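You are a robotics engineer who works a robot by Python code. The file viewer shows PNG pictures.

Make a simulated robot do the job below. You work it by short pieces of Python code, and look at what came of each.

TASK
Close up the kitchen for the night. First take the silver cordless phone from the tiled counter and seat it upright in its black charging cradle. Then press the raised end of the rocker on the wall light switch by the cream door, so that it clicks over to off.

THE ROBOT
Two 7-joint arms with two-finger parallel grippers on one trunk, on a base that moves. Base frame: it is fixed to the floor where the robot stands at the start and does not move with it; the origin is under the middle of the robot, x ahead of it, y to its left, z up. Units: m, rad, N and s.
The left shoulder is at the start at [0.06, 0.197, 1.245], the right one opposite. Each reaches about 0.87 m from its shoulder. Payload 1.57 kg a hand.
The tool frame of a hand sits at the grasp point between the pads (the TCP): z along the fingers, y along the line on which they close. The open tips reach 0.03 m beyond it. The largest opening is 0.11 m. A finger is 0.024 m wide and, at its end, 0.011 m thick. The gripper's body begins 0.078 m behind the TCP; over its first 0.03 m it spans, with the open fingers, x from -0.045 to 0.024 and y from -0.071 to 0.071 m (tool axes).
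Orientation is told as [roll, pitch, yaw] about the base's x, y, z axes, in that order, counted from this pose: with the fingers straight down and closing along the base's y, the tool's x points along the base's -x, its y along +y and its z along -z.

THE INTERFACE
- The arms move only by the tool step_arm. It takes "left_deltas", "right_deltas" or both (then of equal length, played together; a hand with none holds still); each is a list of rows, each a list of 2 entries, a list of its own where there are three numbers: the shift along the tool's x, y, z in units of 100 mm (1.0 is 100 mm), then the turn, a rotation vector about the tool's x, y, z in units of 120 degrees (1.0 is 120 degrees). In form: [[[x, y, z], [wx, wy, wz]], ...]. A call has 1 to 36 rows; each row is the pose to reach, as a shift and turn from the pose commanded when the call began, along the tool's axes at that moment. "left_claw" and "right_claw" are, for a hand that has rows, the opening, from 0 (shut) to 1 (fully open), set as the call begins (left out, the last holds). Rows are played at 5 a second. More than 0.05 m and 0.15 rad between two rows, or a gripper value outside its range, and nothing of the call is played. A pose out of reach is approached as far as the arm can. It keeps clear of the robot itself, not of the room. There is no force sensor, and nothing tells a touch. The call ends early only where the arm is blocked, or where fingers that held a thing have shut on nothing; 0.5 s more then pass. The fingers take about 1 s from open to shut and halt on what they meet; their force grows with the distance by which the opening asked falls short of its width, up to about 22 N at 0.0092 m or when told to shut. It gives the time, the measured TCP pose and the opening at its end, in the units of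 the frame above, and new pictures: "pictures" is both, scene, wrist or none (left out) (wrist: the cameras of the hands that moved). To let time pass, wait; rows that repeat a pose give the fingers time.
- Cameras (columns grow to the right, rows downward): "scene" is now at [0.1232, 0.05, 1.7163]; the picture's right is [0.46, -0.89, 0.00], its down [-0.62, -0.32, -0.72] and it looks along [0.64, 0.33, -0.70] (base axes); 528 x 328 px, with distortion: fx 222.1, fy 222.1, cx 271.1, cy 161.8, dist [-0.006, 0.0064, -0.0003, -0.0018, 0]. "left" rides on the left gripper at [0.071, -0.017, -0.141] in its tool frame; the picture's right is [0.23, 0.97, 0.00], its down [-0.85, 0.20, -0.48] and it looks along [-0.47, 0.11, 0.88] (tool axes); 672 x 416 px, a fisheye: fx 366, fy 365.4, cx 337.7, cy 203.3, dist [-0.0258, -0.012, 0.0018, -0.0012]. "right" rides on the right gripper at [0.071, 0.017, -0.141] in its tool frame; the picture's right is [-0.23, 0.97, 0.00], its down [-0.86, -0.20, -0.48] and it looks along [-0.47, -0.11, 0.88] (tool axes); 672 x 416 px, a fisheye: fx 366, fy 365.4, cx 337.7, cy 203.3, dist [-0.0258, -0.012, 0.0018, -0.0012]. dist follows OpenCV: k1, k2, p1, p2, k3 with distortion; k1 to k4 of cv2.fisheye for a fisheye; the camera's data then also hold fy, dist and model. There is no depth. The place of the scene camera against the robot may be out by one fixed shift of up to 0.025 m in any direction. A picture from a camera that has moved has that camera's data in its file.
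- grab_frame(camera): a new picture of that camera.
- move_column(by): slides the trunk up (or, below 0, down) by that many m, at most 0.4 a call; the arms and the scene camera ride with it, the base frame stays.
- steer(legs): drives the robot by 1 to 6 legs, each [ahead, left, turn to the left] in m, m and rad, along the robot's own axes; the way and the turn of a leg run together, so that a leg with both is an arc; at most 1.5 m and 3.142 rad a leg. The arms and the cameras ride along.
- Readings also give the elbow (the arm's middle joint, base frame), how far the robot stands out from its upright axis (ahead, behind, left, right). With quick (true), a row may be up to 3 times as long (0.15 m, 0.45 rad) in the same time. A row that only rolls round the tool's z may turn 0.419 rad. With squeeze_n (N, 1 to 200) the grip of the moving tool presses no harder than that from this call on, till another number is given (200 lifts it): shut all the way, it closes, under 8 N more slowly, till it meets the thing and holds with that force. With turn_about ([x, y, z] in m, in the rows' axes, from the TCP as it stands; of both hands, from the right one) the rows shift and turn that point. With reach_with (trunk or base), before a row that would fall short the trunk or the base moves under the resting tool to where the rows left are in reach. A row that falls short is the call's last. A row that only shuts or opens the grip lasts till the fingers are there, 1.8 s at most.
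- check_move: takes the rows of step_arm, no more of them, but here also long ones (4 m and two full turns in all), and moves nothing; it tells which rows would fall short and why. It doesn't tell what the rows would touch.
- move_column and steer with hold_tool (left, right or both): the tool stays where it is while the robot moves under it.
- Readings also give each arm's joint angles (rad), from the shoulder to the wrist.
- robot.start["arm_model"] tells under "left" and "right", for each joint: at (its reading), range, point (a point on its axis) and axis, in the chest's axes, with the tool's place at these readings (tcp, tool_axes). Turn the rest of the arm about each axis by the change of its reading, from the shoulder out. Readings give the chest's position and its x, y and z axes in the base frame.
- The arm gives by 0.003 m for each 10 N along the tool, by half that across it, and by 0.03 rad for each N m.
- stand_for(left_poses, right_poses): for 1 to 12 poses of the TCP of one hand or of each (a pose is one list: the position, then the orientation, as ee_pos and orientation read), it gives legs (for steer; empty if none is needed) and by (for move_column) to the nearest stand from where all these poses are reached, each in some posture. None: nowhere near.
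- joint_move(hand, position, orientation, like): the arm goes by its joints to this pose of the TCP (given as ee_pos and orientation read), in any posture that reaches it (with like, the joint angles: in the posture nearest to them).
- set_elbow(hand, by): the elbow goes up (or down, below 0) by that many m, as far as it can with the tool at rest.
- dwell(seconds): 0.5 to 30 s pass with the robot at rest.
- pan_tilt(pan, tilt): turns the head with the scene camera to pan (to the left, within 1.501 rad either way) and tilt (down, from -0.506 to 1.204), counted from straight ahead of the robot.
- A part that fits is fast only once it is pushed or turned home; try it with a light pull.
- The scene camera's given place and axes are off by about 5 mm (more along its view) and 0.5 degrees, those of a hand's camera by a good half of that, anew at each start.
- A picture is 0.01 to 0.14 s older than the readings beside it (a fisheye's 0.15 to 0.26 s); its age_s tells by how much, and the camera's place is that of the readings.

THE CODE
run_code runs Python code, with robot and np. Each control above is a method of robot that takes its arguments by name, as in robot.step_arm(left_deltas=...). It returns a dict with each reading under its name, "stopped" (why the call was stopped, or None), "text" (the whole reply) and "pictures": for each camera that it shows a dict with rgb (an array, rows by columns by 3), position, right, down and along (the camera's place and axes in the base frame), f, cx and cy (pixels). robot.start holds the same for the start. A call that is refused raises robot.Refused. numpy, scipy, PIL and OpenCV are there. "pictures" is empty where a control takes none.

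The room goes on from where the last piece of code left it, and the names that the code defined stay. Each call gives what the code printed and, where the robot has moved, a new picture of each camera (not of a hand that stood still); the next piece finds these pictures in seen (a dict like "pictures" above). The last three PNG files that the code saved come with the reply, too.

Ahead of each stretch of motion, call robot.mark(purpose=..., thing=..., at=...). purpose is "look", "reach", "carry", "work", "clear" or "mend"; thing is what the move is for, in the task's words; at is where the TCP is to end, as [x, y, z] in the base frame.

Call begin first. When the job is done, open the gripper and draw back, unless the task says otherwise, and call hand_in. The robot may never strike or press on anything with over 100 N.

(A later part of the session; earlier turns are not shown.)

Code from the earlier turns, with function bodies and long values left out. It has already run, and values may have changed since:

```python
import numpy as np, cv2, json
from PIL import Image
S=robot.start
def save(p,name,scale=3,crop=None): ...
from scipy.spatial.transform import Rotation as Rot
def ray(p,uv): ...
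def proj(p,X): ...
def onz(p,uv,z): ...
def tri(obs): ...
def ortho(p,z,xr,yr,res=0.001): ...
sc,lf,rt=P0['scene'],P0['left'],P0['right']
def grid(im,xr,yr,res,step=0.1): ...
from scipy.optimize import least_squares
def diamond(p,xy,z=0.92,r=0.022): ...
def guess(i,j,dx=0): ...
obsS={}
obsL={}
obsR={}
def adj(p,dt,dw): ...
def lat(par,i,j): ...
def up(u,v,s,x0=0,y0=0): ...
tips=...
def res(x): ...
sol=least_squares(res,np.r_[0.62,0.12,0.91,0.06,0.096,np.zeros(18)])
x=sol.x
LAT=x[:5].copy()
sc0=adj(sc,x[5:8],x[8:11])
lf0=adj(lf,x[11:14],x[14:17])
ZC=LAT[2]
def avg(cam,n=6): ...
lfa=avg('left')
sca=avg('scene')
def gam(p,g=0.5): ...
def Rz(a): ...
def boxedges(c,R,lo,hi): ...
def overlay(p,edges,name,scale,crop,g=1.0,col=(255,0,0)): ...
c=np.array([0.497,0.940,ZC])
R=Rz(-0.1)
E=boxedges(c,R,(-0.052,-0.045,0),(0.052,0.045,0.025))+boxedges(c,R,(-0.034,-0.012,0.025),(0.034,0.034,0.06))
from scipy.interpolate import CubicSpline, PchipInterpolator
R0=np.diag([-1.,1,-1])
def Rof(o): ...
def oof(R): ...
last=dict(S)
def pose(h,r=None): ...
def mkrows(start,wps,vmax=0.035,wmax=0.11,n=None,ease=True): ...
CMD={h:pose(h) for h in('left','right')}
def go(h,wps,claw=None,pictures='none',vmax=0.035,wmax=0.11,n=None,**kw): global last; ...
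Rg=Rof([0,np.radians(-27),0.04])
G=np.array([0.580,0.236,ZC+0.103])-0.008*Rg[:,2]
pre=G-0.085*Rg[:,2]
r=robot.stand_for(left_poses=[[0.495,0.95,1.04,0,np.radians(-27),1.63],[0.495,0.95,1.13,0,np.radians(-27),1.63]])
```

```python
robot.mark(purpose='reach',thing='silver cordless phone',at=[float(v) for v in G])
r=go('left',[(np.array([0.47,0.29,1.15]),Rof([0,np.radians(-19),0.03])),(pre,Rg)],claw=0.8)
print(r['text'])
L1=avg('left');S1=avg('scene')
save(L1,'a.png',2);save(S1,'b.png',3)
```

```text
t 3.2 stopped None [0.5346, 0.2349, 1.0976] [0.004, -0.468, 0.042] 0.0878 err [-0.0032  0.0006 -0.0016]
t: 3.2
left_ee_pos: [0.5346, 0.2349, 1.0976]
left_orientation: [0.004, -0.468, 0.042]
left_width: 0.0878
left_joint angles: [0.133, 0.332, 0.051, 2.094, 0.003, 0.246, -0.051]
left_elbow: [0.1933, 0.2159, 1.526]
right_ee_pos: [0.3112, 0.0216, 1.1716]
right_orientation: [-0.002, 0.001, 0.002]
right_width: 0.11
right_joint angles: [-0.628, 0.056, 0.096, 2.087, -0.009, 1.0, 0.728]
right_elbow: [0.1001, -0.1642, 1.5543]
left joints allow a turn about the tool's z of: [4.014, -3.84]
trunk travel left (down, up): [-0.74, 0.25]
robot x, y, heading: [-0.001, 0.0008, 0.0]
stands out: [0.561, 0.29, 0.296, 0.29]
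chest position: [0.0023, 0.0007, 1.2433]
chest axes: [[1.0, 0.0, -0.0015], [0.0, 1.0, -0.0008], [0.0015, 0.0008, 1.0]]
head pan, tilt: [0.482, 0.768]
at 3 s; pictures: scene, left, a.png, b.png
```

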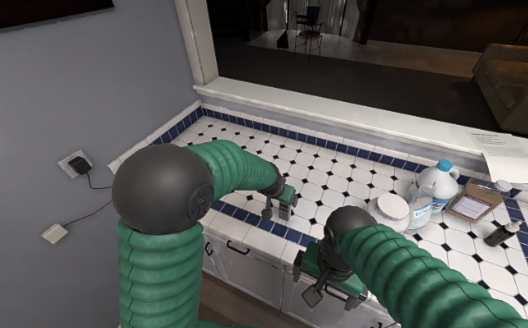

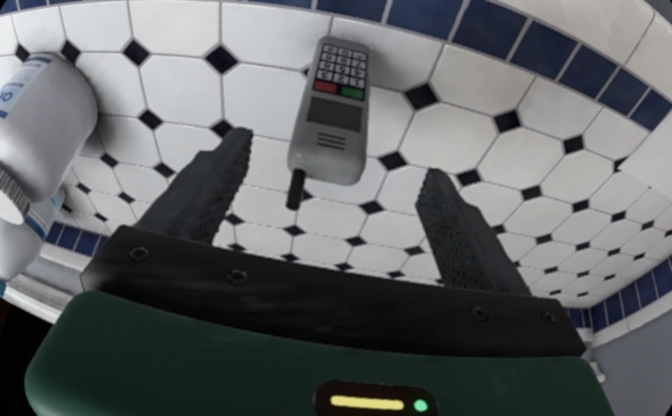

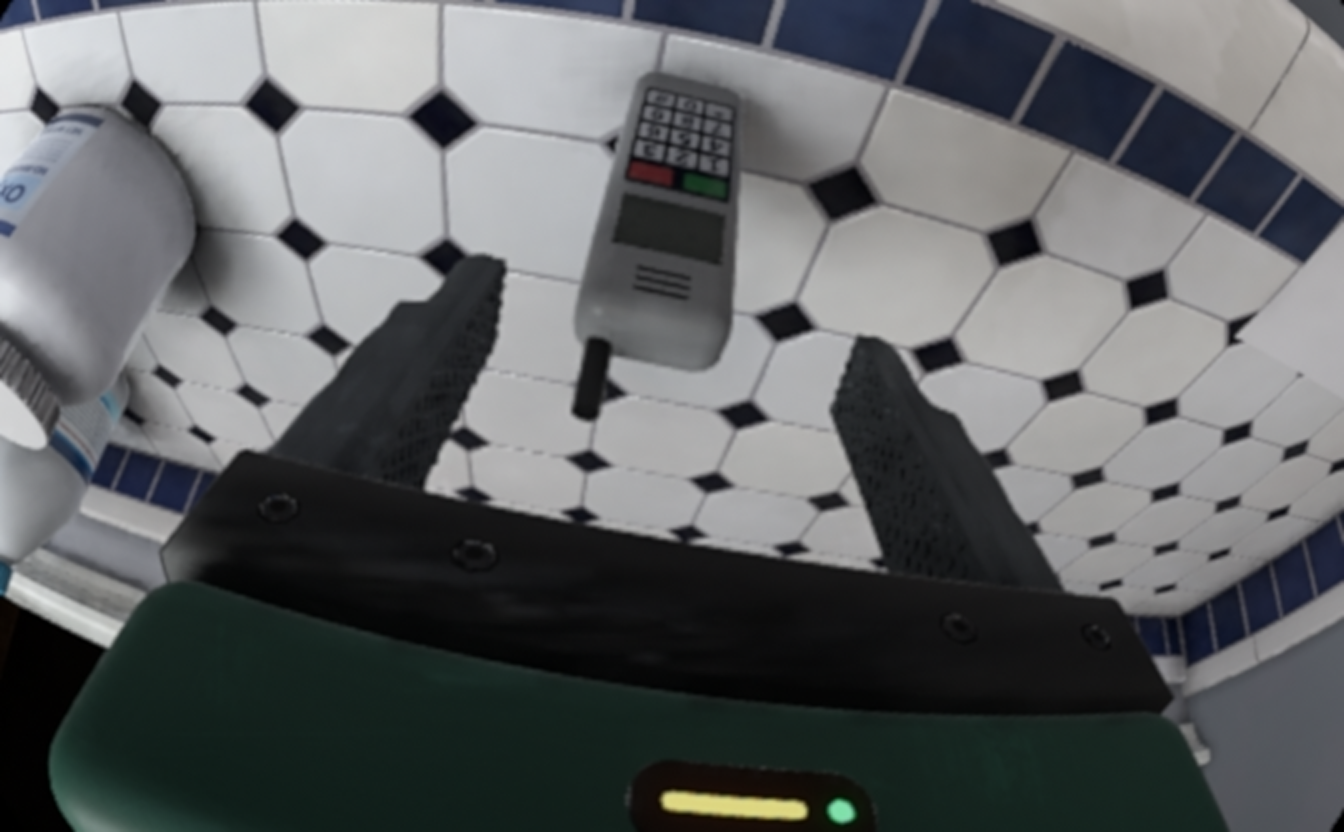

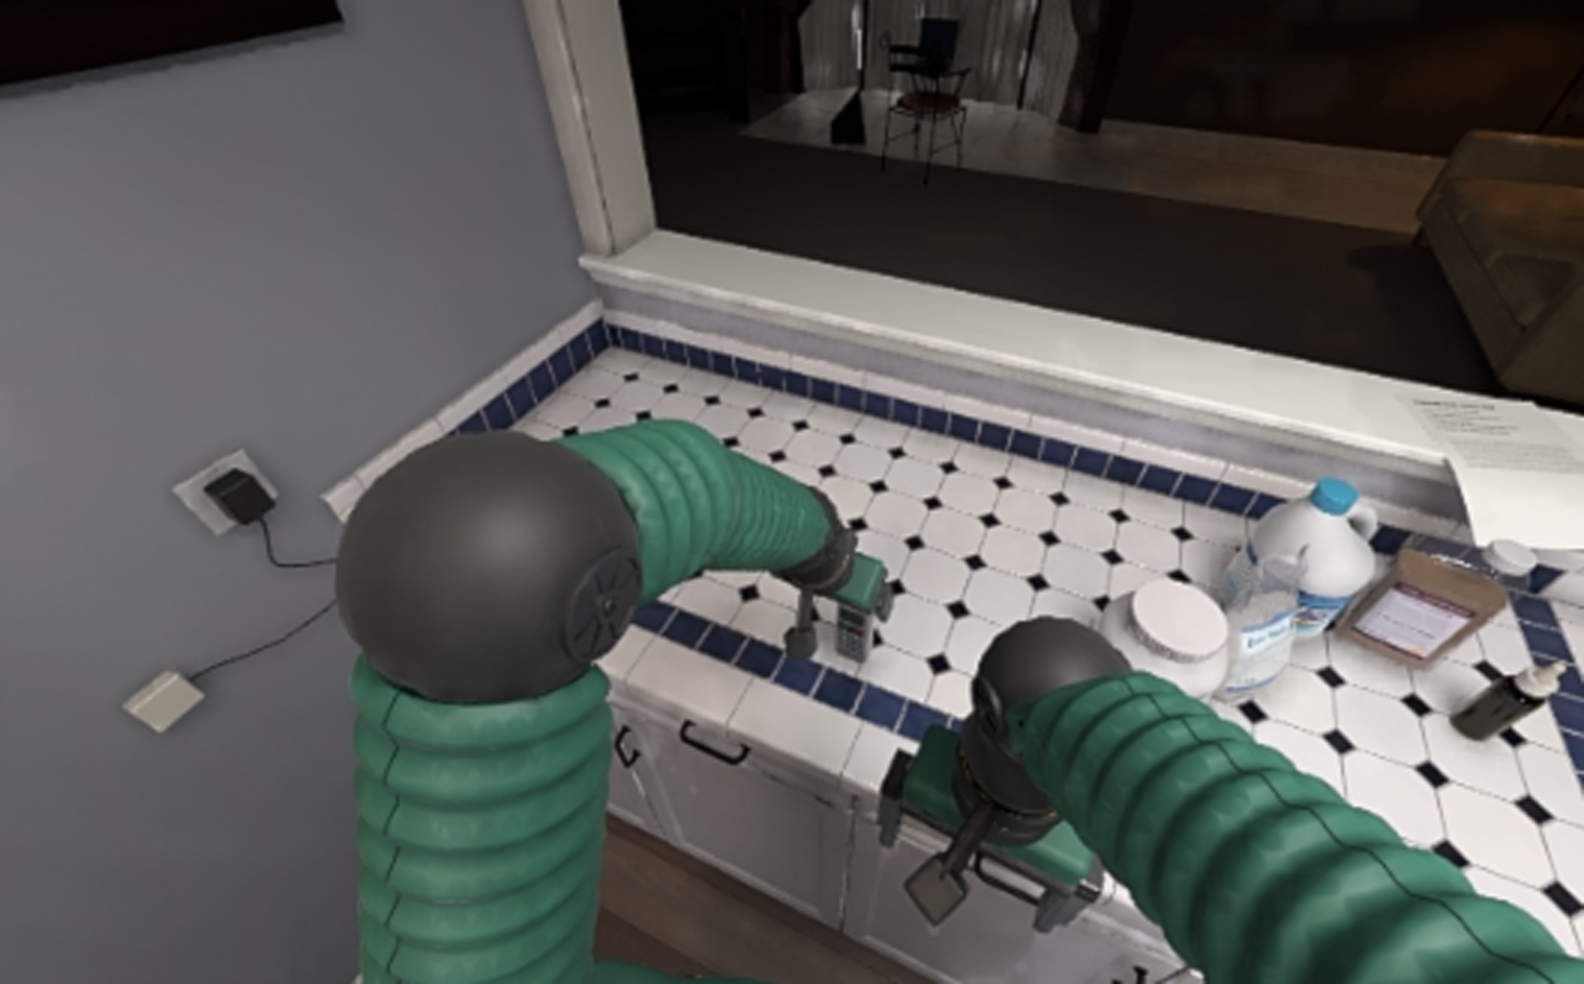

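```python
def camR(p): return np.stack([p['right'],p['down'],p['along']],1)
def adjc(p,m,n=np.zeros(6)):
    C=camR(p); return adj(p,C@m[:3]+n[:3],C@m[3:]+n[3:])
def refine(p,uv,z,r=0.02):
    c,uv2=diamond(p,onz(p,uv,z)[:2],z,r)
    d=Rz(-LAT[3])[:2,:2]@(c-LAT[:2])/LAT[4]
    return tuple(np.round(d).astype(int)),uv2,d
obsL1={}
for uv in [(273,104),(443,118),(842,193),(1015,241),(1147,289),(301,238),(784,321),(938,354),(1063,385),(1161,411),(1237,432),(218,321),(743,414),(589,461),(710,482),(828,501),(1087,478),(1165,492),(1228,503),(251,394),(168,376),(1102,541),(1165,548),(1295,450)]:
    k,uv2,d=refine(L1,up(*uv,2),ZC); obsL1[k]=uv2; print(k,d)
def res2(x):
    par=x[:5];r=[]
    cs=[adjc(sc,x[5:11]),adjc(lf,x[11:17],x[23:29]),adjc(rt,x[17:23]),adjc(L1,x[11:17],x[29:35])]
    for c,o in zip(cs,(obsS,obsL,obsR,obsL1)):
        for k,uv in o.items(): r+=list((proj(c,lat(par,*k))[0]-uv)/0.3)
    for X,uv in tips: r+=list((proj(cs[0],X)[0]-uv)/0.8)
    r+=list(x[5:8]/0.014)+list(x[8:11]/0.007)+list(x[11:14]/0.0025)+list(x[14:17]/0.005)+list(x[17:20]/0.0025)+list(x[20:23]/0.005)
    for o in (23,29): r+=list(x[o:o+3]/0.0007)+list(x[o+3:o+6]/0.002)
    return np.array(r)
sol=least_squares(res2,np.r_[LAT,np.zeros(30)]);x=sol.x
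print(x[:5],'\n',x[5:].reshape(-1,6),sol.cost)
print(np.sqrt(np.diag(np.linalg.inv(sol.jac.T@sol.jac)))[:17])
LAT=x[:5].copy();ZC=LAT[2];MS=x[5:11].copy();ML=x[11:17].copy();MR=x[17:23].copy()
sc0=adjc(sca,MS);sc0.update({k:adjc(sc,MS)[k] for k in('position','right','down','along')})
L1c=adjc(L1,ML,x[29:35]);lf0=adjc(lf,ML,x[23:29]);lf0['rgb']=lfa['rgb']
print('ant top',tri([(sc0,up(357,112,16,268,186)),(L1c,up(585,411,2))]))
print('red',tri([(sc0,up(290,393,16,268,186)),(L1c,up(651,174,2))]))
print('green',tri([(sc0,up(218,365,16,268,186)),(L1c,up(705,186,2))]))
print('disp',tri([(sc0,up(258,313,16,268,186)),(L1c,up(670,229,2))]))
save(L1,'a.png',6,(270,25,390,215))
print({k:v for k,v in L1.items() if k!='rgb'})
```

```text
(np.int64(0), np.int64(-1)) [ 0.0119 -1.0321]
(np.int64(0), np.int64(0)) [-0.0003 -0.0167]
(np.int64(0), np.int64(2)) [-0.0242  1.9937]
(np.int64(0), np.int64(3)) [-0.0354  2.9965]
(np.int64(0), np.int64(4)) [-0.04    3.9853]
(np.int64(1), np.int64(-1)) [ 1.0212 -1.0299]
(np.int64(1), np.int64(2)) [0.9821 1.9983]
(np.int64(1), np.int64(3)) [0.9823 2.9802]
(np.int64(1), np.int64(4)) [0.9568 3.9898]
(np.int64(1), np.int64(5)) [0.9464 4.9791]
(np.int64(1), np.int64(6)) [0.934  5.9656]
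(np.int64(2), np.int64(-2)) [ 2.0389 -2.0468]
(np.int64(2), np.int64(2)) [1.9847 2.0012]
(np.int64(3), np.int64(1)) [3.0075 0.9992]
(np.int64(3), np.int64(2)) [2.9893 2.0029]
(np.int64(3), np.int64(3)) [2.9751 3.0043]
(np.int64(2), np.int64(5)) [1.9435 4.9843]
(np.int64(2), np.int64(6)) [1.9284 5.9706]
(np.int64(2), np.int64(7)) [1.9162 6.9514]
(np.int64(3), np.int64(-2)) [ 3.059  -2.0457]
(np.int64(3), np.int64(-3)) [ 3.0732 -3.0703]
(np.int64(3), np.int64(6)) [2.9254 5.9743]
(np.int64(3), np.int64(7)) [2.9081 6.9544]
(np.int64(1), np.int64(7)) [0.9211 6.9465]
[0.6133 0.1242 0.9152 0.0672 0.0957] 
 [[-0.0022  0.0104  0.0027 -0.0013 -0.0059 -0.0039]
 [-0.001   0.0008  0.0015 -0.0017  0.      0.0089]
 [ 0.0011  0.0002 -0.0011 -0.0003  0.0041 -0.0013]
 [ 0.0003 -0.0002  0.      0.0007 -0.001  -0.002 ]
 [-0.0001  0.0002 -0.0002 -0.0003  0.0009  0.0007]] 28.034370512710357
[0.0018 0.0012 0.0026 0.0024 0.0004 0.0018 0.0021 0.0019 0.0022 0.0024 0.0019 0.0014 0.0014 0.0018 0.0018 0.002  0.0021]
ant top (array([0.5794, 0.2194, 1.0797]), [array([0.1, 0.1]), array([0.8, 0.8])])
red (array([0.561 , 0.2232, 0.9924]), [array([ 0., -0.]), array([-0.1, -0.2])])
green (array([0.56  , 0.2417, 0.9926]), [array([-0. , -0.1]), array([-0.2, -0.4])])
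disp (array([0.5607, 0.2325, 1.0187]), [array([0., 0.]), array([0. , 0.1])])
{'position': array([0.4084, 0.2138, 1.1917]), 'right': array([-0.2459,  0.9641, -0.1007]), 'down': array([0.5379, 0.2222, 0.8132]), 'along': array([ 0.8064,  0.1458, -0.5731]), 'f': 366.0, 'cx': 337.7, 'cy': 203.3, 'fy': 365.4, 'dist': array([-0.0258, -0.012 ,  0.0018, -0.0012]), 'model': 'fisheye', 'age_s': 0.252}
at 3 s; pictures: a.png
```

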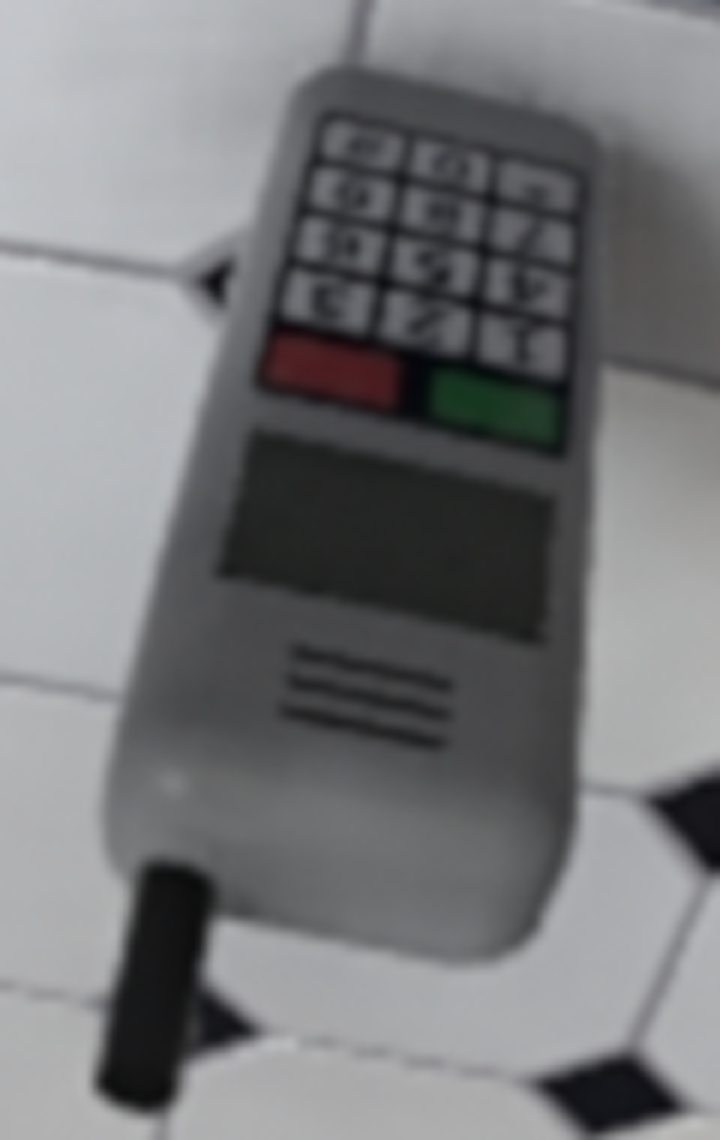

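```python
U=lambda u,v:up(u,v,6,270,25)
pairs=[(U(318,108),U(586,165)),(U(254,386),U(566,458)),(U(252,428),U(556,496)),(U(216,575),U(545,644)),(U(279,709),U(446,744))]
def onplane(p,uv,c,n):
    d=ray(p,uv);return p['position']+d*((c-p['position'])@n/(d@n))
for yaw in (0.0,0.04,0.067,0.1):
    n=Rz(yaw)[:,0];c=np.array([0.561,0.2325,ZC])
    print(yaw)
    for a,b in pairs:
        A=Rz(-yaw)@(onplane(L1c,a,c,n)-c);B=Rz(-yaw)@(onplane(L1c,b,c,n)-c);print('  ',A,B,B[2]-A[2])
c=np.array([0.5755,0.2335,ZC])
E=boxedges(c,Rz(0.05),(-0.014,-0.023,0),(0.014,0.023,0.138))
overlay(L1c,E,'a.png',6,(270,25,390,215))
overlay(sc0,E,'b.png',20,(268,186,304,228))
```

```text
0.0
   [ 0.     -0.0185  0.0201] [0.     0.0182 0.0167] -0.0033495869592921057
   [ 0.     -0.0176  0.0832] [0.     0.0181 0.0821] -0.001131402620575761
   [ 0.     -0.0168  0.0906] [0.     0.0173 0.0892] -0.0013405992320714155
   [ 0.     -0.0169  0.1148] [0.     0.0173 0.1132] -0.001611446380660908
   [ 0.     -0.0082  0.131 ] [0.     0.0083 0.1304] -0.0006175785098734288
0.04
   [ 0.     -0.0185  0.0188] [0.    0.018 0.018] -0.0008507864131030995
   [-0.     -0.0177  0.0823] [0.     0.0179 0.083 ] 0.000694570802353689
   [ 0.     -0.0168  0.0897] [0.     0.0171 0.0901] 0.0003330497848192948
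   [ 0.     -0.0169  0.1141] [-0.      0.0171  0.1139] -0.00014925998015136166
   [-0.     -0.0081  0.1307] [-0.      0.0082  0.1307] 1.292099202210295e-05
0.067
   [ 0.     -0.0186  0.018 ] [-0.      0.0179  0.0188] 0.0008260341878675304
   [ 0.     -0.0177  0.0817] [0.     0.0178 0.0836] 0.0019194976818582843
   [ 0.     -0.0168  0.0892] [-0.      0.017   0.0906] 0.0014557554682437246
   [ 0.     -0.0169  0.1136] [0.     0.017  0.1144] 0.0008316336681442049
   [-0.     -0.0081  0.1305] [-0.      0.0082  0.131 ] 0.0004359201054220385
0.1
   [-0.     -0.0186  0.0169] [-0.      0.0178  0.0198] 0.002869023360334455
   [ 0.     -0.0177  0.0809] [-0.      0.0177  0.0844] 0.0034114796224231636
   [ 0.     -0.0168  0.0885] [0.     0.0169 0.0913] 0.0028231799772480137
   [ 0.     -0.0169  0.113 ] [0.     0.0169 0.115 ] 0.002026378863090761
   [-0.     -0.0081  0.1303] [0.     0.0081 0.1312] 0.0009511480046107135
at 3 s; pictures: a.png, b.png
```

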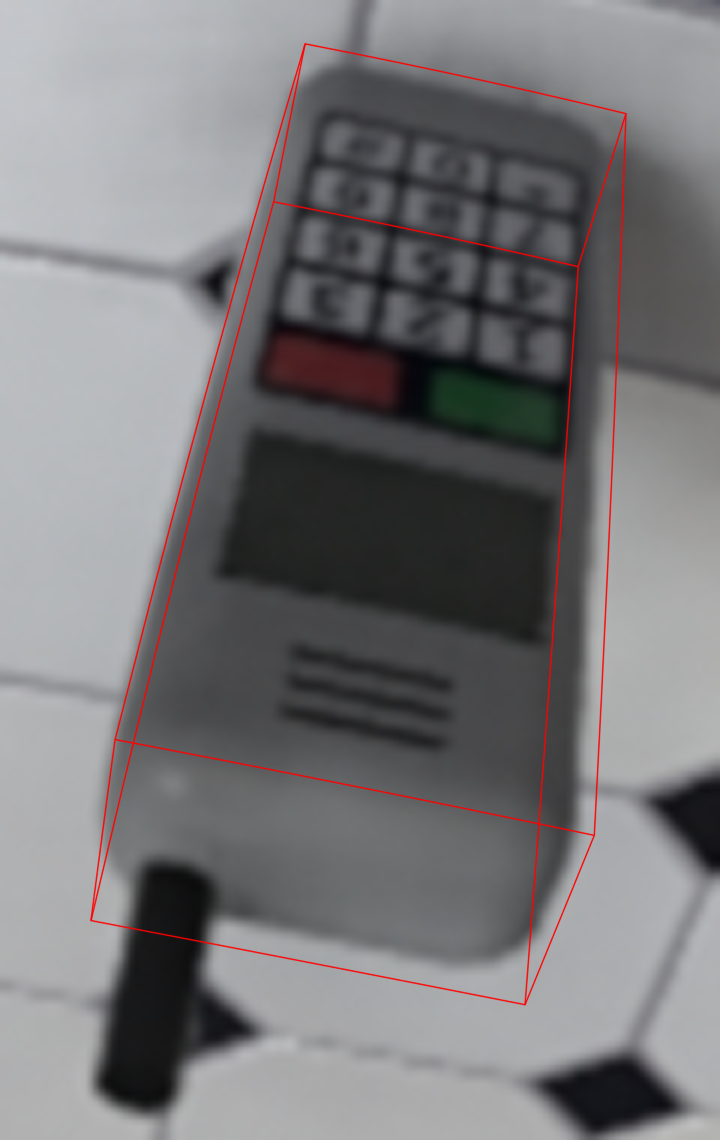

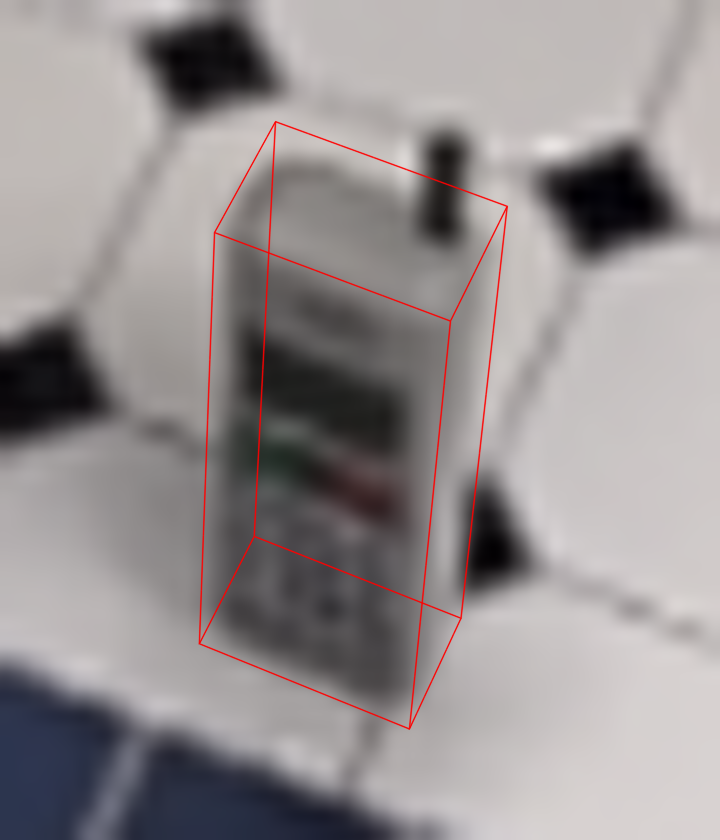

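```python
PH=np.array([0.5745,0.2332,ZC])
Rg=Rof([0,np.radians(-27),0.04])
G=PH+np.array([-0.003,0,0.111])
CMD['left']=pose('left')
robot.mark(purpose='reach',thing='silver cordless phone',at=[float(v) for v in G])
r=go('left',[(G,Rg)],vmax=0.022)
L2=avg('left',3)
r=robot.step_arm(left_deltas=[[[0,0,0],[0,0,0]]],left_claw=0.0);last=r
print(r['text'])
L3=avg('left');g3=pose('left')
save(L2,'a.png',2);save(L3,'b.png',2)
```

```text
t 5.7 stopped None [0.5737, 0.2316, 1.0272] [-0.002, -0.476, 0.036] 0.0878 err [ 0.0022 -0.0016  0.001 ]
t: 7.0
left_ee_pos: [0.5736, 0.2316, 1.0277]
left_orientation: [-0.005, -0.473, 0.035]
left_width: 0.0467
left_joint angles: [0.11, 0.585, 0.042, 1.972, -0.003, 0.112, -0.042]
left_elbow: [0.2614, 0.2167, 1.4845]
right_ee_pos: [0.3112, 0.0213, 1.1716]
right_orientation: [-0.002, 0.001, 0.002]
right_width: 0.11
right_joint angles: [-0.628, 0.056, 0.096, 2.087, -0.009, 0.998, 0.728]
right_elbow: [0.1005, -0.1636, 1.5526]
left joints allow a turn about the tool's z of: [4.189, -4.189]
trunk travel left (down, up): [-0.74, 0.25]
robot x, y, heading: [-0.001, 0.0008, 0.0]
stands out: [0.598, 0.29, 0.287, 0.29]
chest position: [0.0024, 0.0004, 1.2433]
chest axes: [[1.0, 0.0, -0.0016], [0.0, 1.0, -0.0006], [0.0016, 0.0006, 1.0]]
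head pan, tilt: [0.482, 0.768]
at 7 s; pictures: scene, left, a.png, b.png
```

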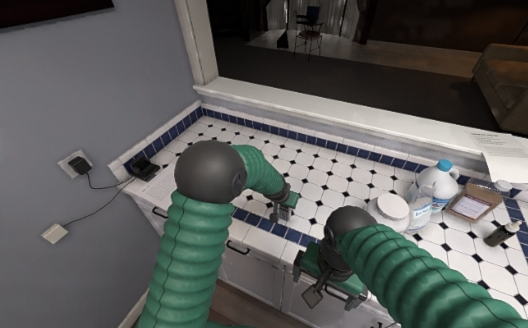

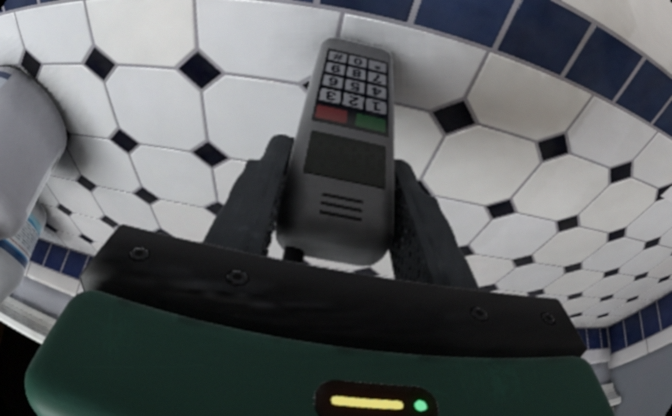

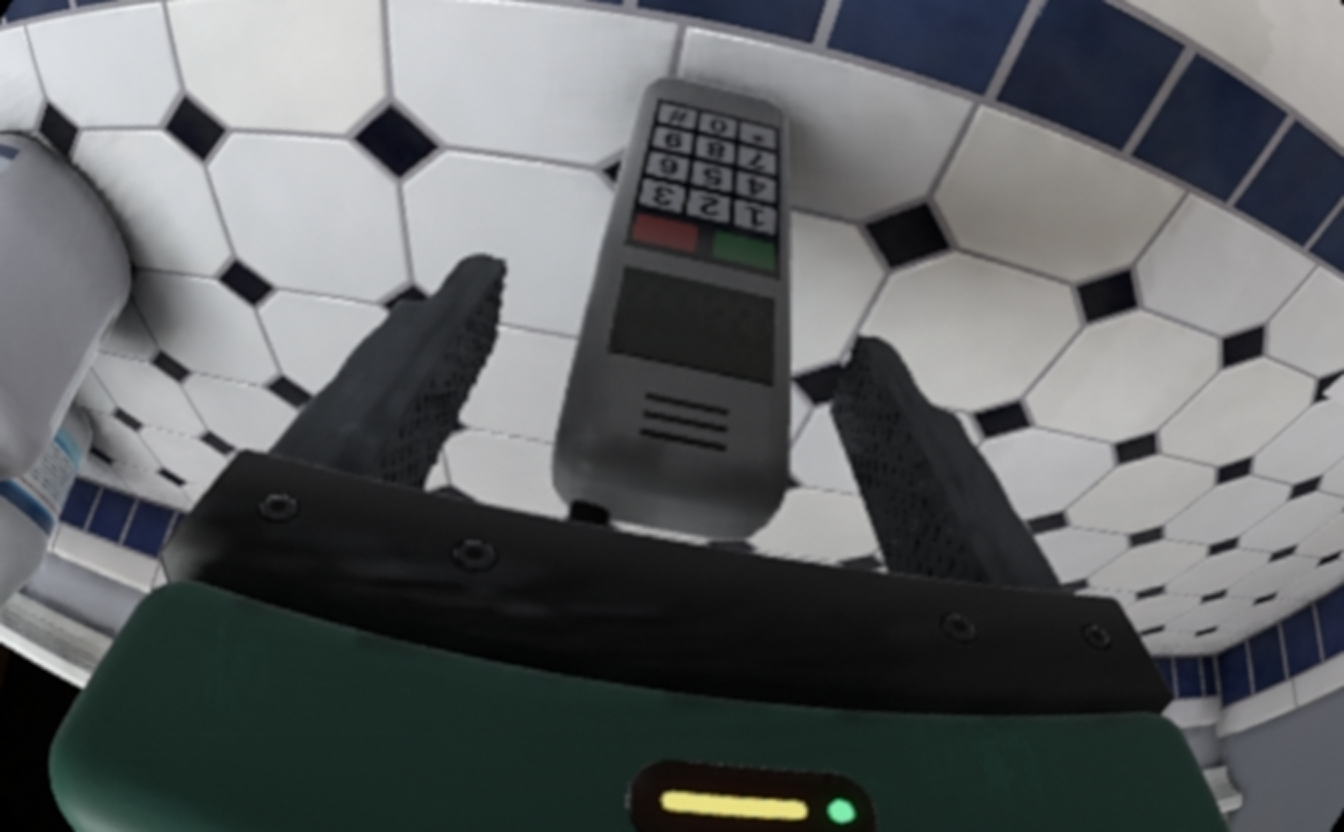

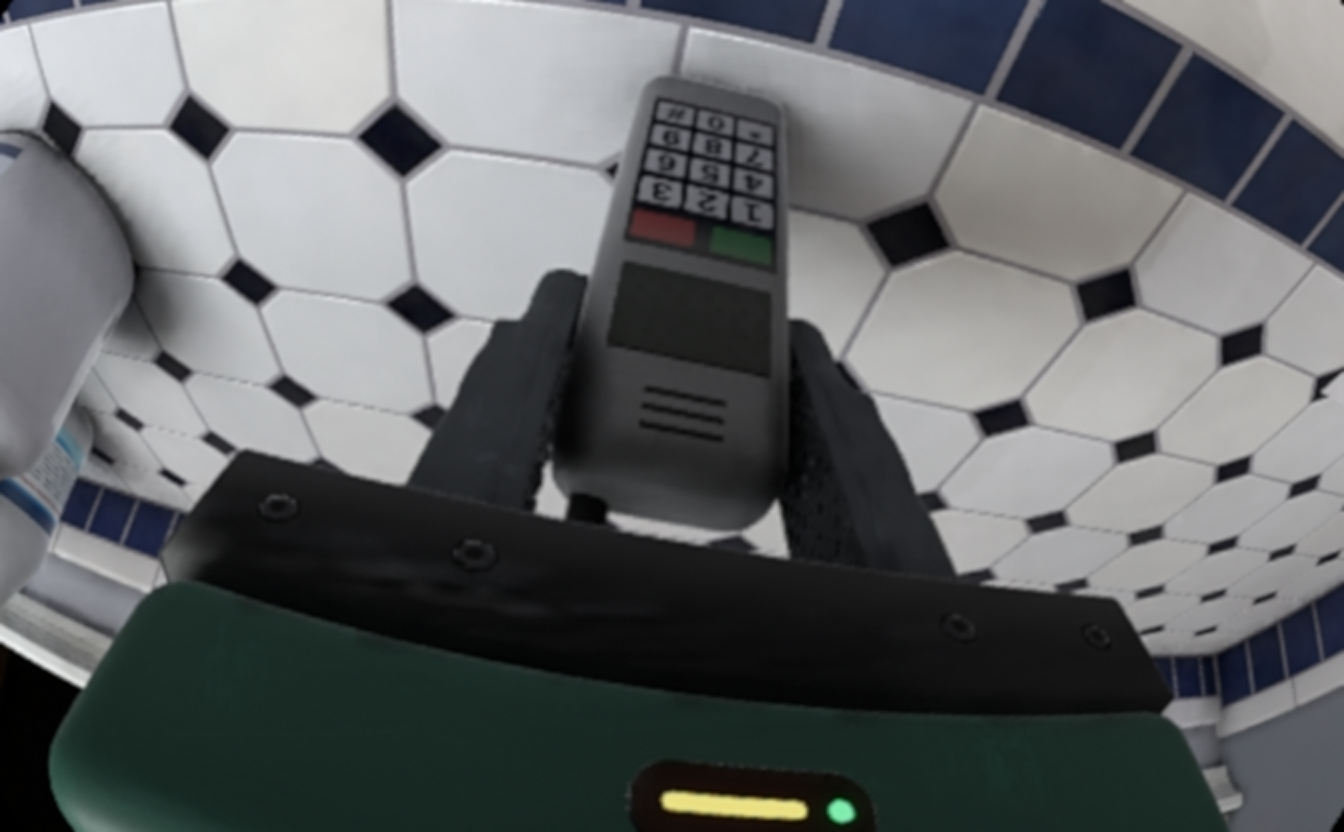

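```python
S2=avg('scene',8);S2c=adjc(S2,MS)
save(gam(S2,0.45),'a.png',20,(122,145,168,188))
robot.mark(purpose='look',thing='floor on the way to the black charging cradle',at=[float(v) for v in G])
r=robot.pan_tilt(pan=1.35,tilt=0.8);last=r
S3=avg('scene',8);S3c=adjc(S3,MS)
save(gam(S3,0.8),'b.png',3)
print({k:v for k,v in S3.items() if k!='rgb'})
```

```text
{'position': array([0.0548, 0.099 , 1.7133]), 'right': array([ 0.9756, -0.2197, -0.0014]), 'down': array([-0.1586, -0.7   , -0.6963]), 'along': array([ 0.152 ,  0.6795, -0.7178]), 'f': 222.1, 'cx': 271.1, 'cy': 161.8, 'fy': 222.1, 'dist': array([-0.006 ,  0.0064, -0.0003, -0.0018,  0.    ]), 'model': 'radial', 'age_s': 0.037}
at 9 s; pictures: scene, a.png, b.png
```

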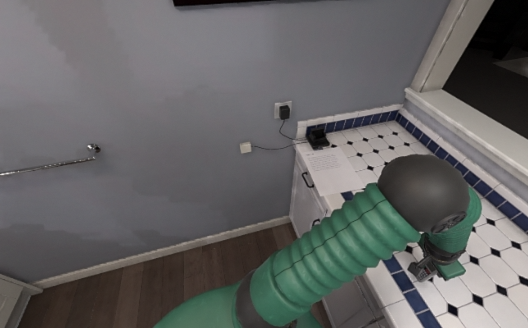

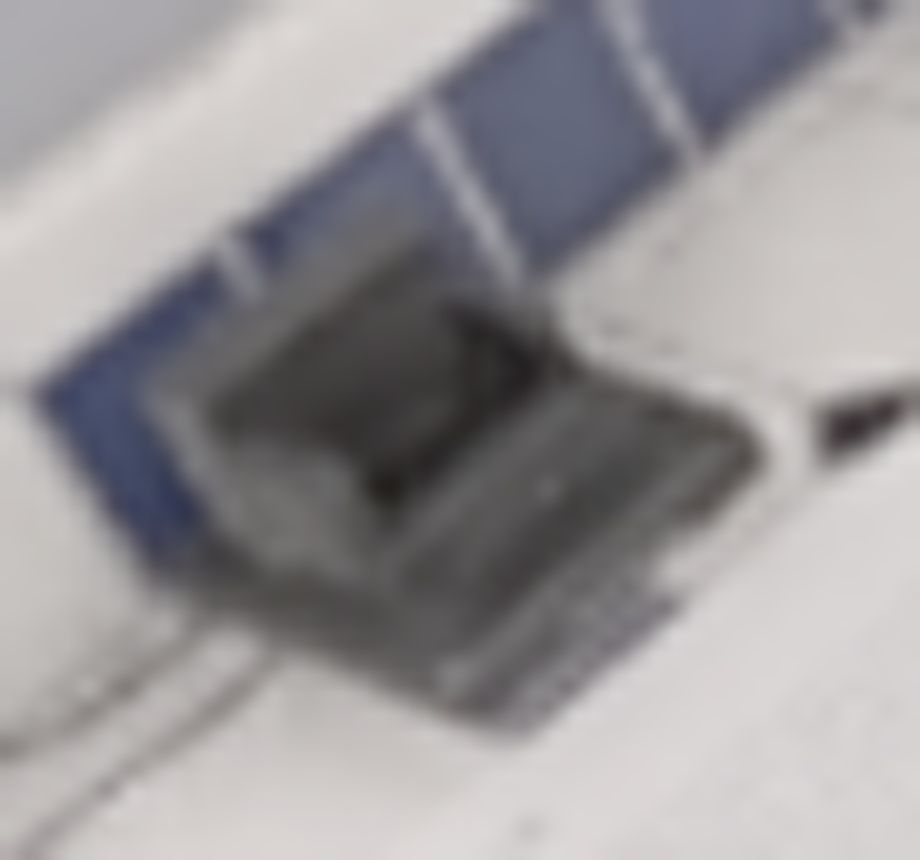

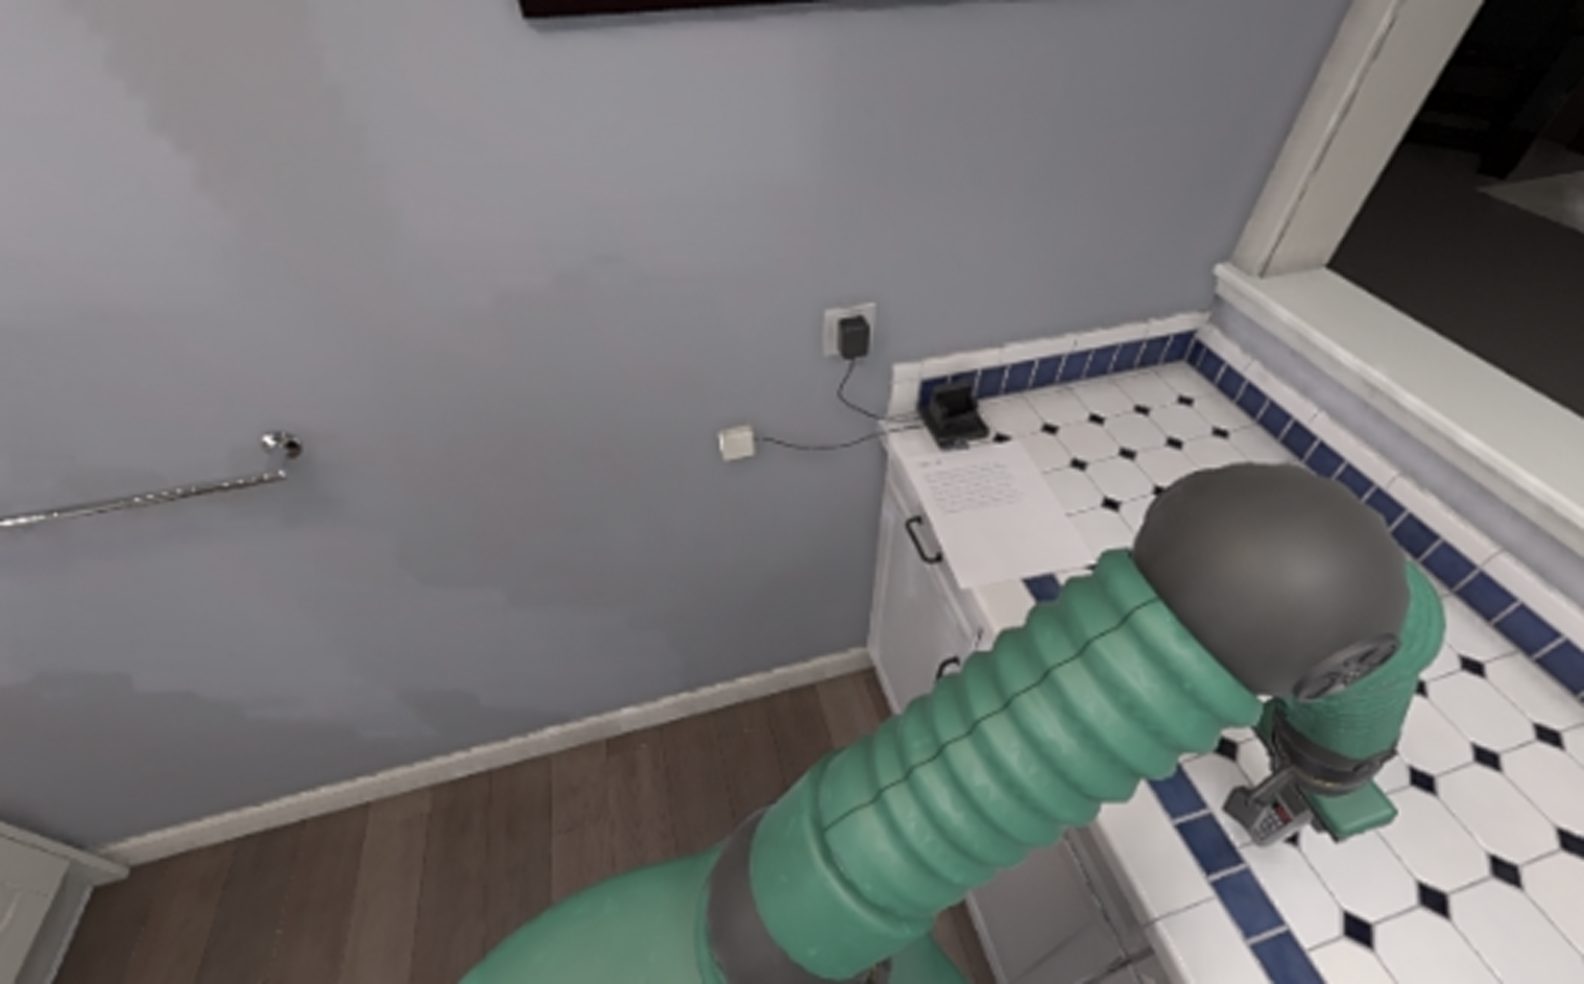

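```python
for n,uv in dict(cabcorner=(872,668),mid=(500,768),far=(130,866),door=(95,888),door2=(50,984)).items(): print(n,onz(S3c,up(*uv,3),0))
UL=lambda u,v:up(u,v,10,555,210);US=lambda u,v:up(u,v,20,122,145)
for n,a,b in [('back top near rear',(857,500),(135,392)),('back top near front',(795,487),(200,417)),('back top far front',(598,835),(440,245)),('back top far rear',(660,840),(385,205)),('base top front near',(432,215),(445,682)),('lip near',(555,355),(385,570)),('side near front top',(640,420),(300,455))]:
    print(n,tri([(lf0,UL(*a)),(S2c,US(*b))]))
print('wall foot',onz(S2c,US(530,300),ZC),onz(S2c,US(700,165),ZC),onz(lf0,UL(440,770),ZC))
def cradle(c,yaw,w=0.034,f=-0.024,b=0.024,hb=0.022,hl=0.034,hs=0.052,hk=0.075,t=0.008,bw=0.05,bf=-0.06,bb=0.03):
    R=Rz(yaw)
    return boxedges(c,R,(-bw,bf,0),(bw,bb,hb))+[e+((0,255,0),) for e in boxedges(c,R,(-w,b-t,hb),(w,b,hk))]+[e+((0,128,255),) for e in boxedges(c,R,(-w,f,hb),(w,f+t,hl))]
E=cradle(np.array([0.488,0.952,ZC]),0.067)
overlay(lf0,E,'a.png',10,(555,210,655,305),0.45);overlay(S2c,E,'b.png',20,(122,145,168,188),0.45);overlay(S3c,E,'c.png',24,(300,120,336,156),0.45)
Rc=Rof([0,np.radians(-27),np.pi/2+0.067])
W=[(G+[-0.004,0.003,0.035],Rg),(np.array([0.55,0.29,1.10]),Rof([0,np.radians(-27),0.6])),(np.array([0.515,0.43,1.11]),Rc)]
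print(robot.check_move(left_deltas=mkrows(CMD['left'],W))['text'])
```

```text
cabcorner [0.4051 0.9754 0.    ]
mid [-0.5884  0.9088  0.    ]
far [-1.3862  0.8608  0.    ]
door [-1.4392  0.8285  0.    ]
door2 [-1.4343  0.653   0.    ]
back top near rear (array([0.4455, 0.95  , 1.0022]), [array([ 0.5, -1.1]), array([ 0.3, -0.3])])
back top near front (array([0.4463, 0.9301, 1.0021]), [array([ 0.3, -0.7]), array([ 0.2, -0.2])])
back top far front (array([0.4974, 0.9012, 1.0246]), [array([ 0.3, -0.3]), array([ 0.2, -0. ])])
back top far rear (array([0.5076, 0.9405, 1.0115]), [array([ 0., -0.]), array([ 0., -0.])])
base top front near (array([0.4462, 0.8891, 0.9355]), [array([ 0.3, -1.1]), array([ 0.3, -0.3])])
lip near (array([0.4412, 0.873 , 0.9858]), [array([ 0.4, -1. ]), array([ 0.3, -0.2])])
side near front top (array([0.4898, 1.0127, 0.9088]), [array([-0.3,  0.5]), array([-0.2,  0.2])])
wall foot [0.554  1.0005 0.9152] [0.6116 1.0032 0.9152] [0.5662 1.0083 0.9152]
every row is in reach
at 9 s; pictures: scene, a.png, b.png, c.png
```

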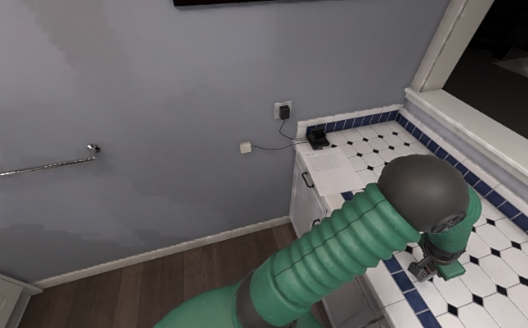

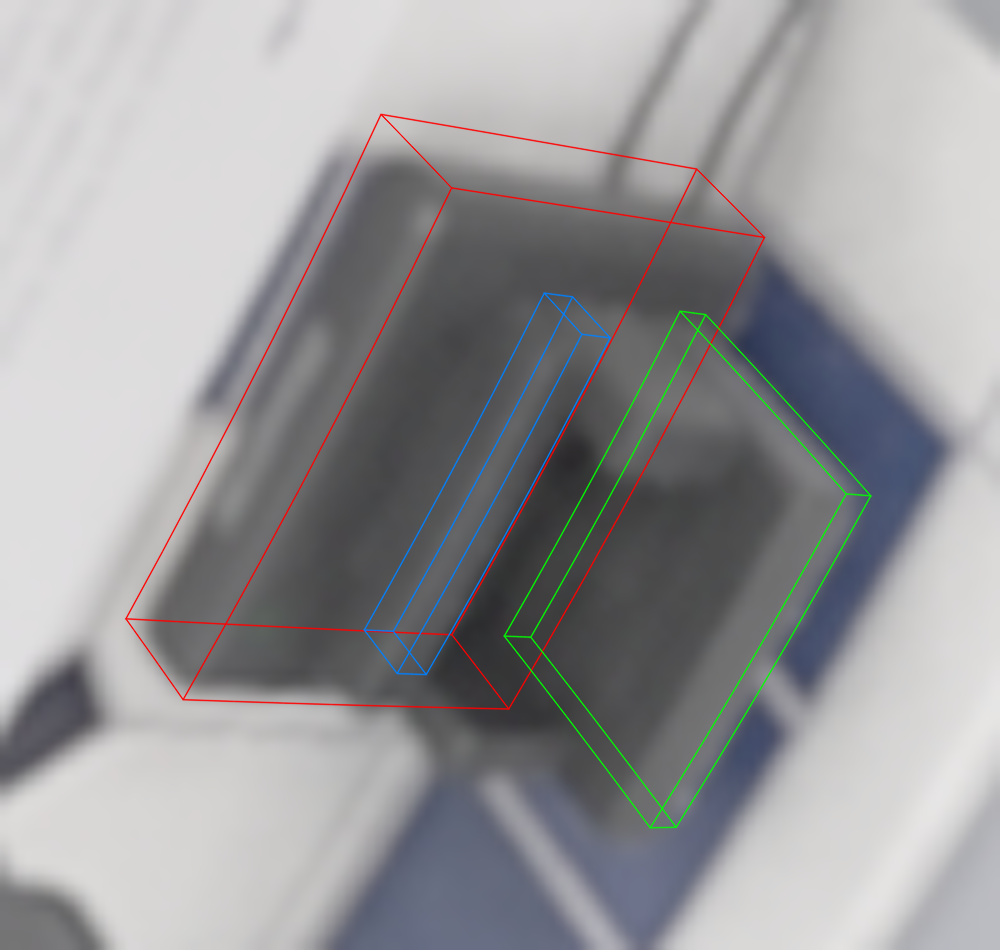

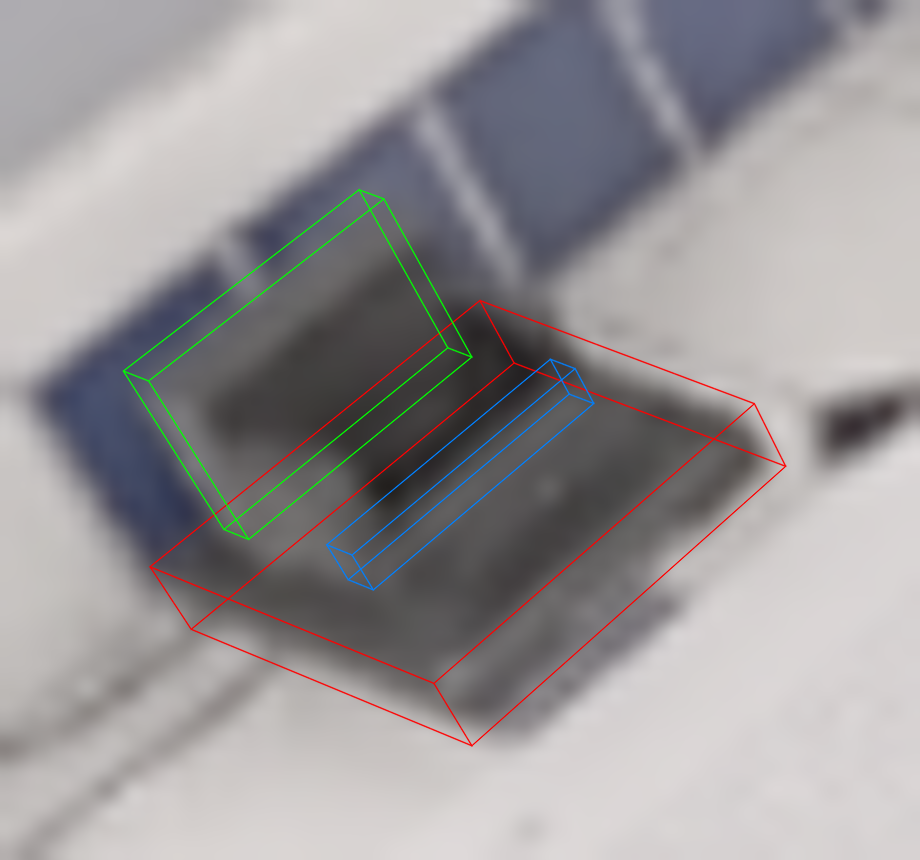

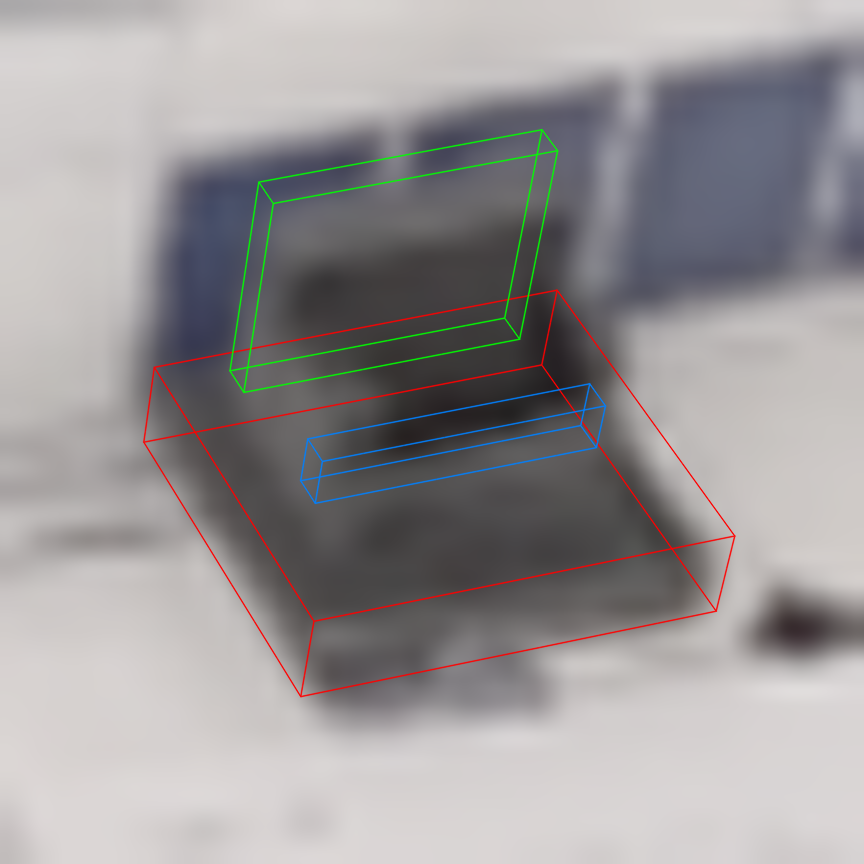

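```python
def vcam(p,Rt,ref=L3,g=g3):
    q=dict(ref);D=Rt@g[1].T
    q['position']=p+D@(ref['position']-g[0])
    for k in('right','down','along'): q[k]=D@ref[k]
    return q
E=cradle(np.array([0.491,0.947,ZC]),0.067)
ims=[]
for p,yaw in [((0.55,0.76,1.11),0.8),((0.54,0.82,1.11),0.9),((0.53,0.88,1.115),1.1),((0.492,0.935,1.11),1.638)]:
    ims.append(overlay(vcam(np.array(p),Rof([0,np.radians(-27),yaw])),E,None,1,(0,0,672,416)))
Image.fromarray(np.vstack([np.hstack(ims[:2]),np.hstack(ims[2:])])).save('a.png')
```

```text
at 9 s; pictures: a.png
```

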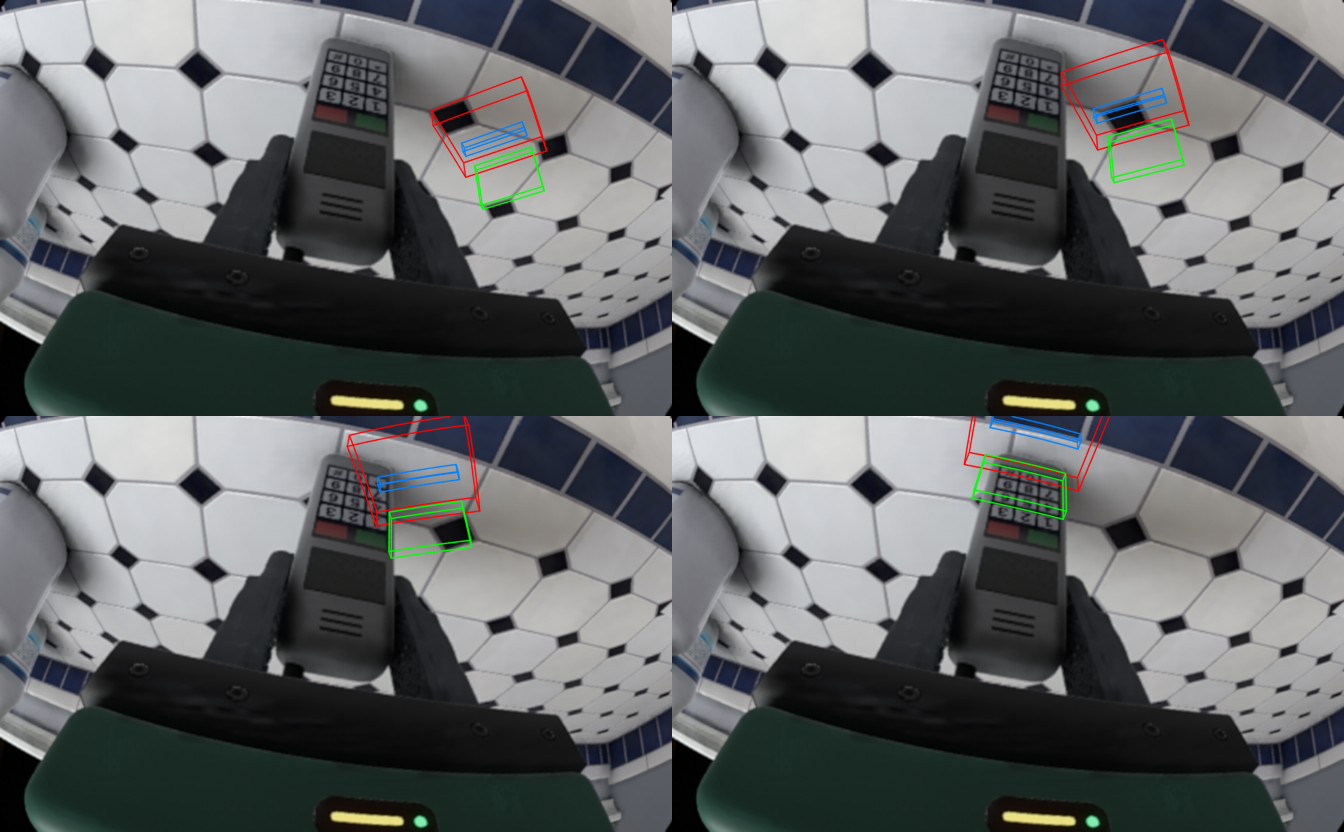

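```python
robot.mark(purpose='carry',thing='silver cordless phone',at=[0.49,0.945,1.045])
CMD['left']=pose('left')
W=[(CMD['left'][0]+[-0.001,0.003,0.035],Rg),(np.array([0.572,0.29,1.095]),Rof([0,np.radians(-27),0.35])),(np.array([0.57,0.42,1.10]),Rof([0,np.radians(-27),0.9]))]
r=go('left',W)
if not r['stopped'] and r['left_width']>0.04:
    r=robot.steer(legs=[[-0.025,0.40,0.0]]);last=r
print(r['text'])
L4=avg('left',10);S4=avg('scene',8);g4=pose('left')
save(gam(L4,0.6),'a.png',2)
```

```text
t 11.7 stopped None [0.5707, 0.4197, 1.1017] [0.002, -0.473, 0.896] 0.0467 err [ 0.0007 -0.0003  0.0017]
t: 14.8
left_ee_pos: [0.5429, 0.8269, 1.1006]
left_orientation: [0.0, -0.47, 0.907]
left_width: 0.0467
left_joint angles: [-0.077, 0.625, -0.506, 1.682, 0.04, 0.499, 0.586]
left_elbow: [0.2405, 0.6027, 1.4796]
right_ee_pos: [0.2865, 0.4286, 1.1707]
right_orientation: [-0.004, 0.002, 0.003]
right_width: 0.11
right_joint angles: [-0.628, 0.056, 0.096, 2.087, -0.009, 1.0, 0.73]
right_elbow: [0.0722, 0.24, 1.5516]
trunk travel left (down, up): [-0.74, 0.25]
robot x, y, heading: [-0.02, 0.4059, 0.007]
stands out: [0.612, 0.293, 0.461, 0.289]
chest position: [-0.0225, 0.4069, 1.2435]
chest axes: [[1.0, 0.0031, -0.0022], [-0.0031, 1.0, -0.002], [0.0022, 0.002, 1.0]]
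head pan, tilt: [1.349, 0.799]
at 15 s; pictures: scene, right, left, a.png
```

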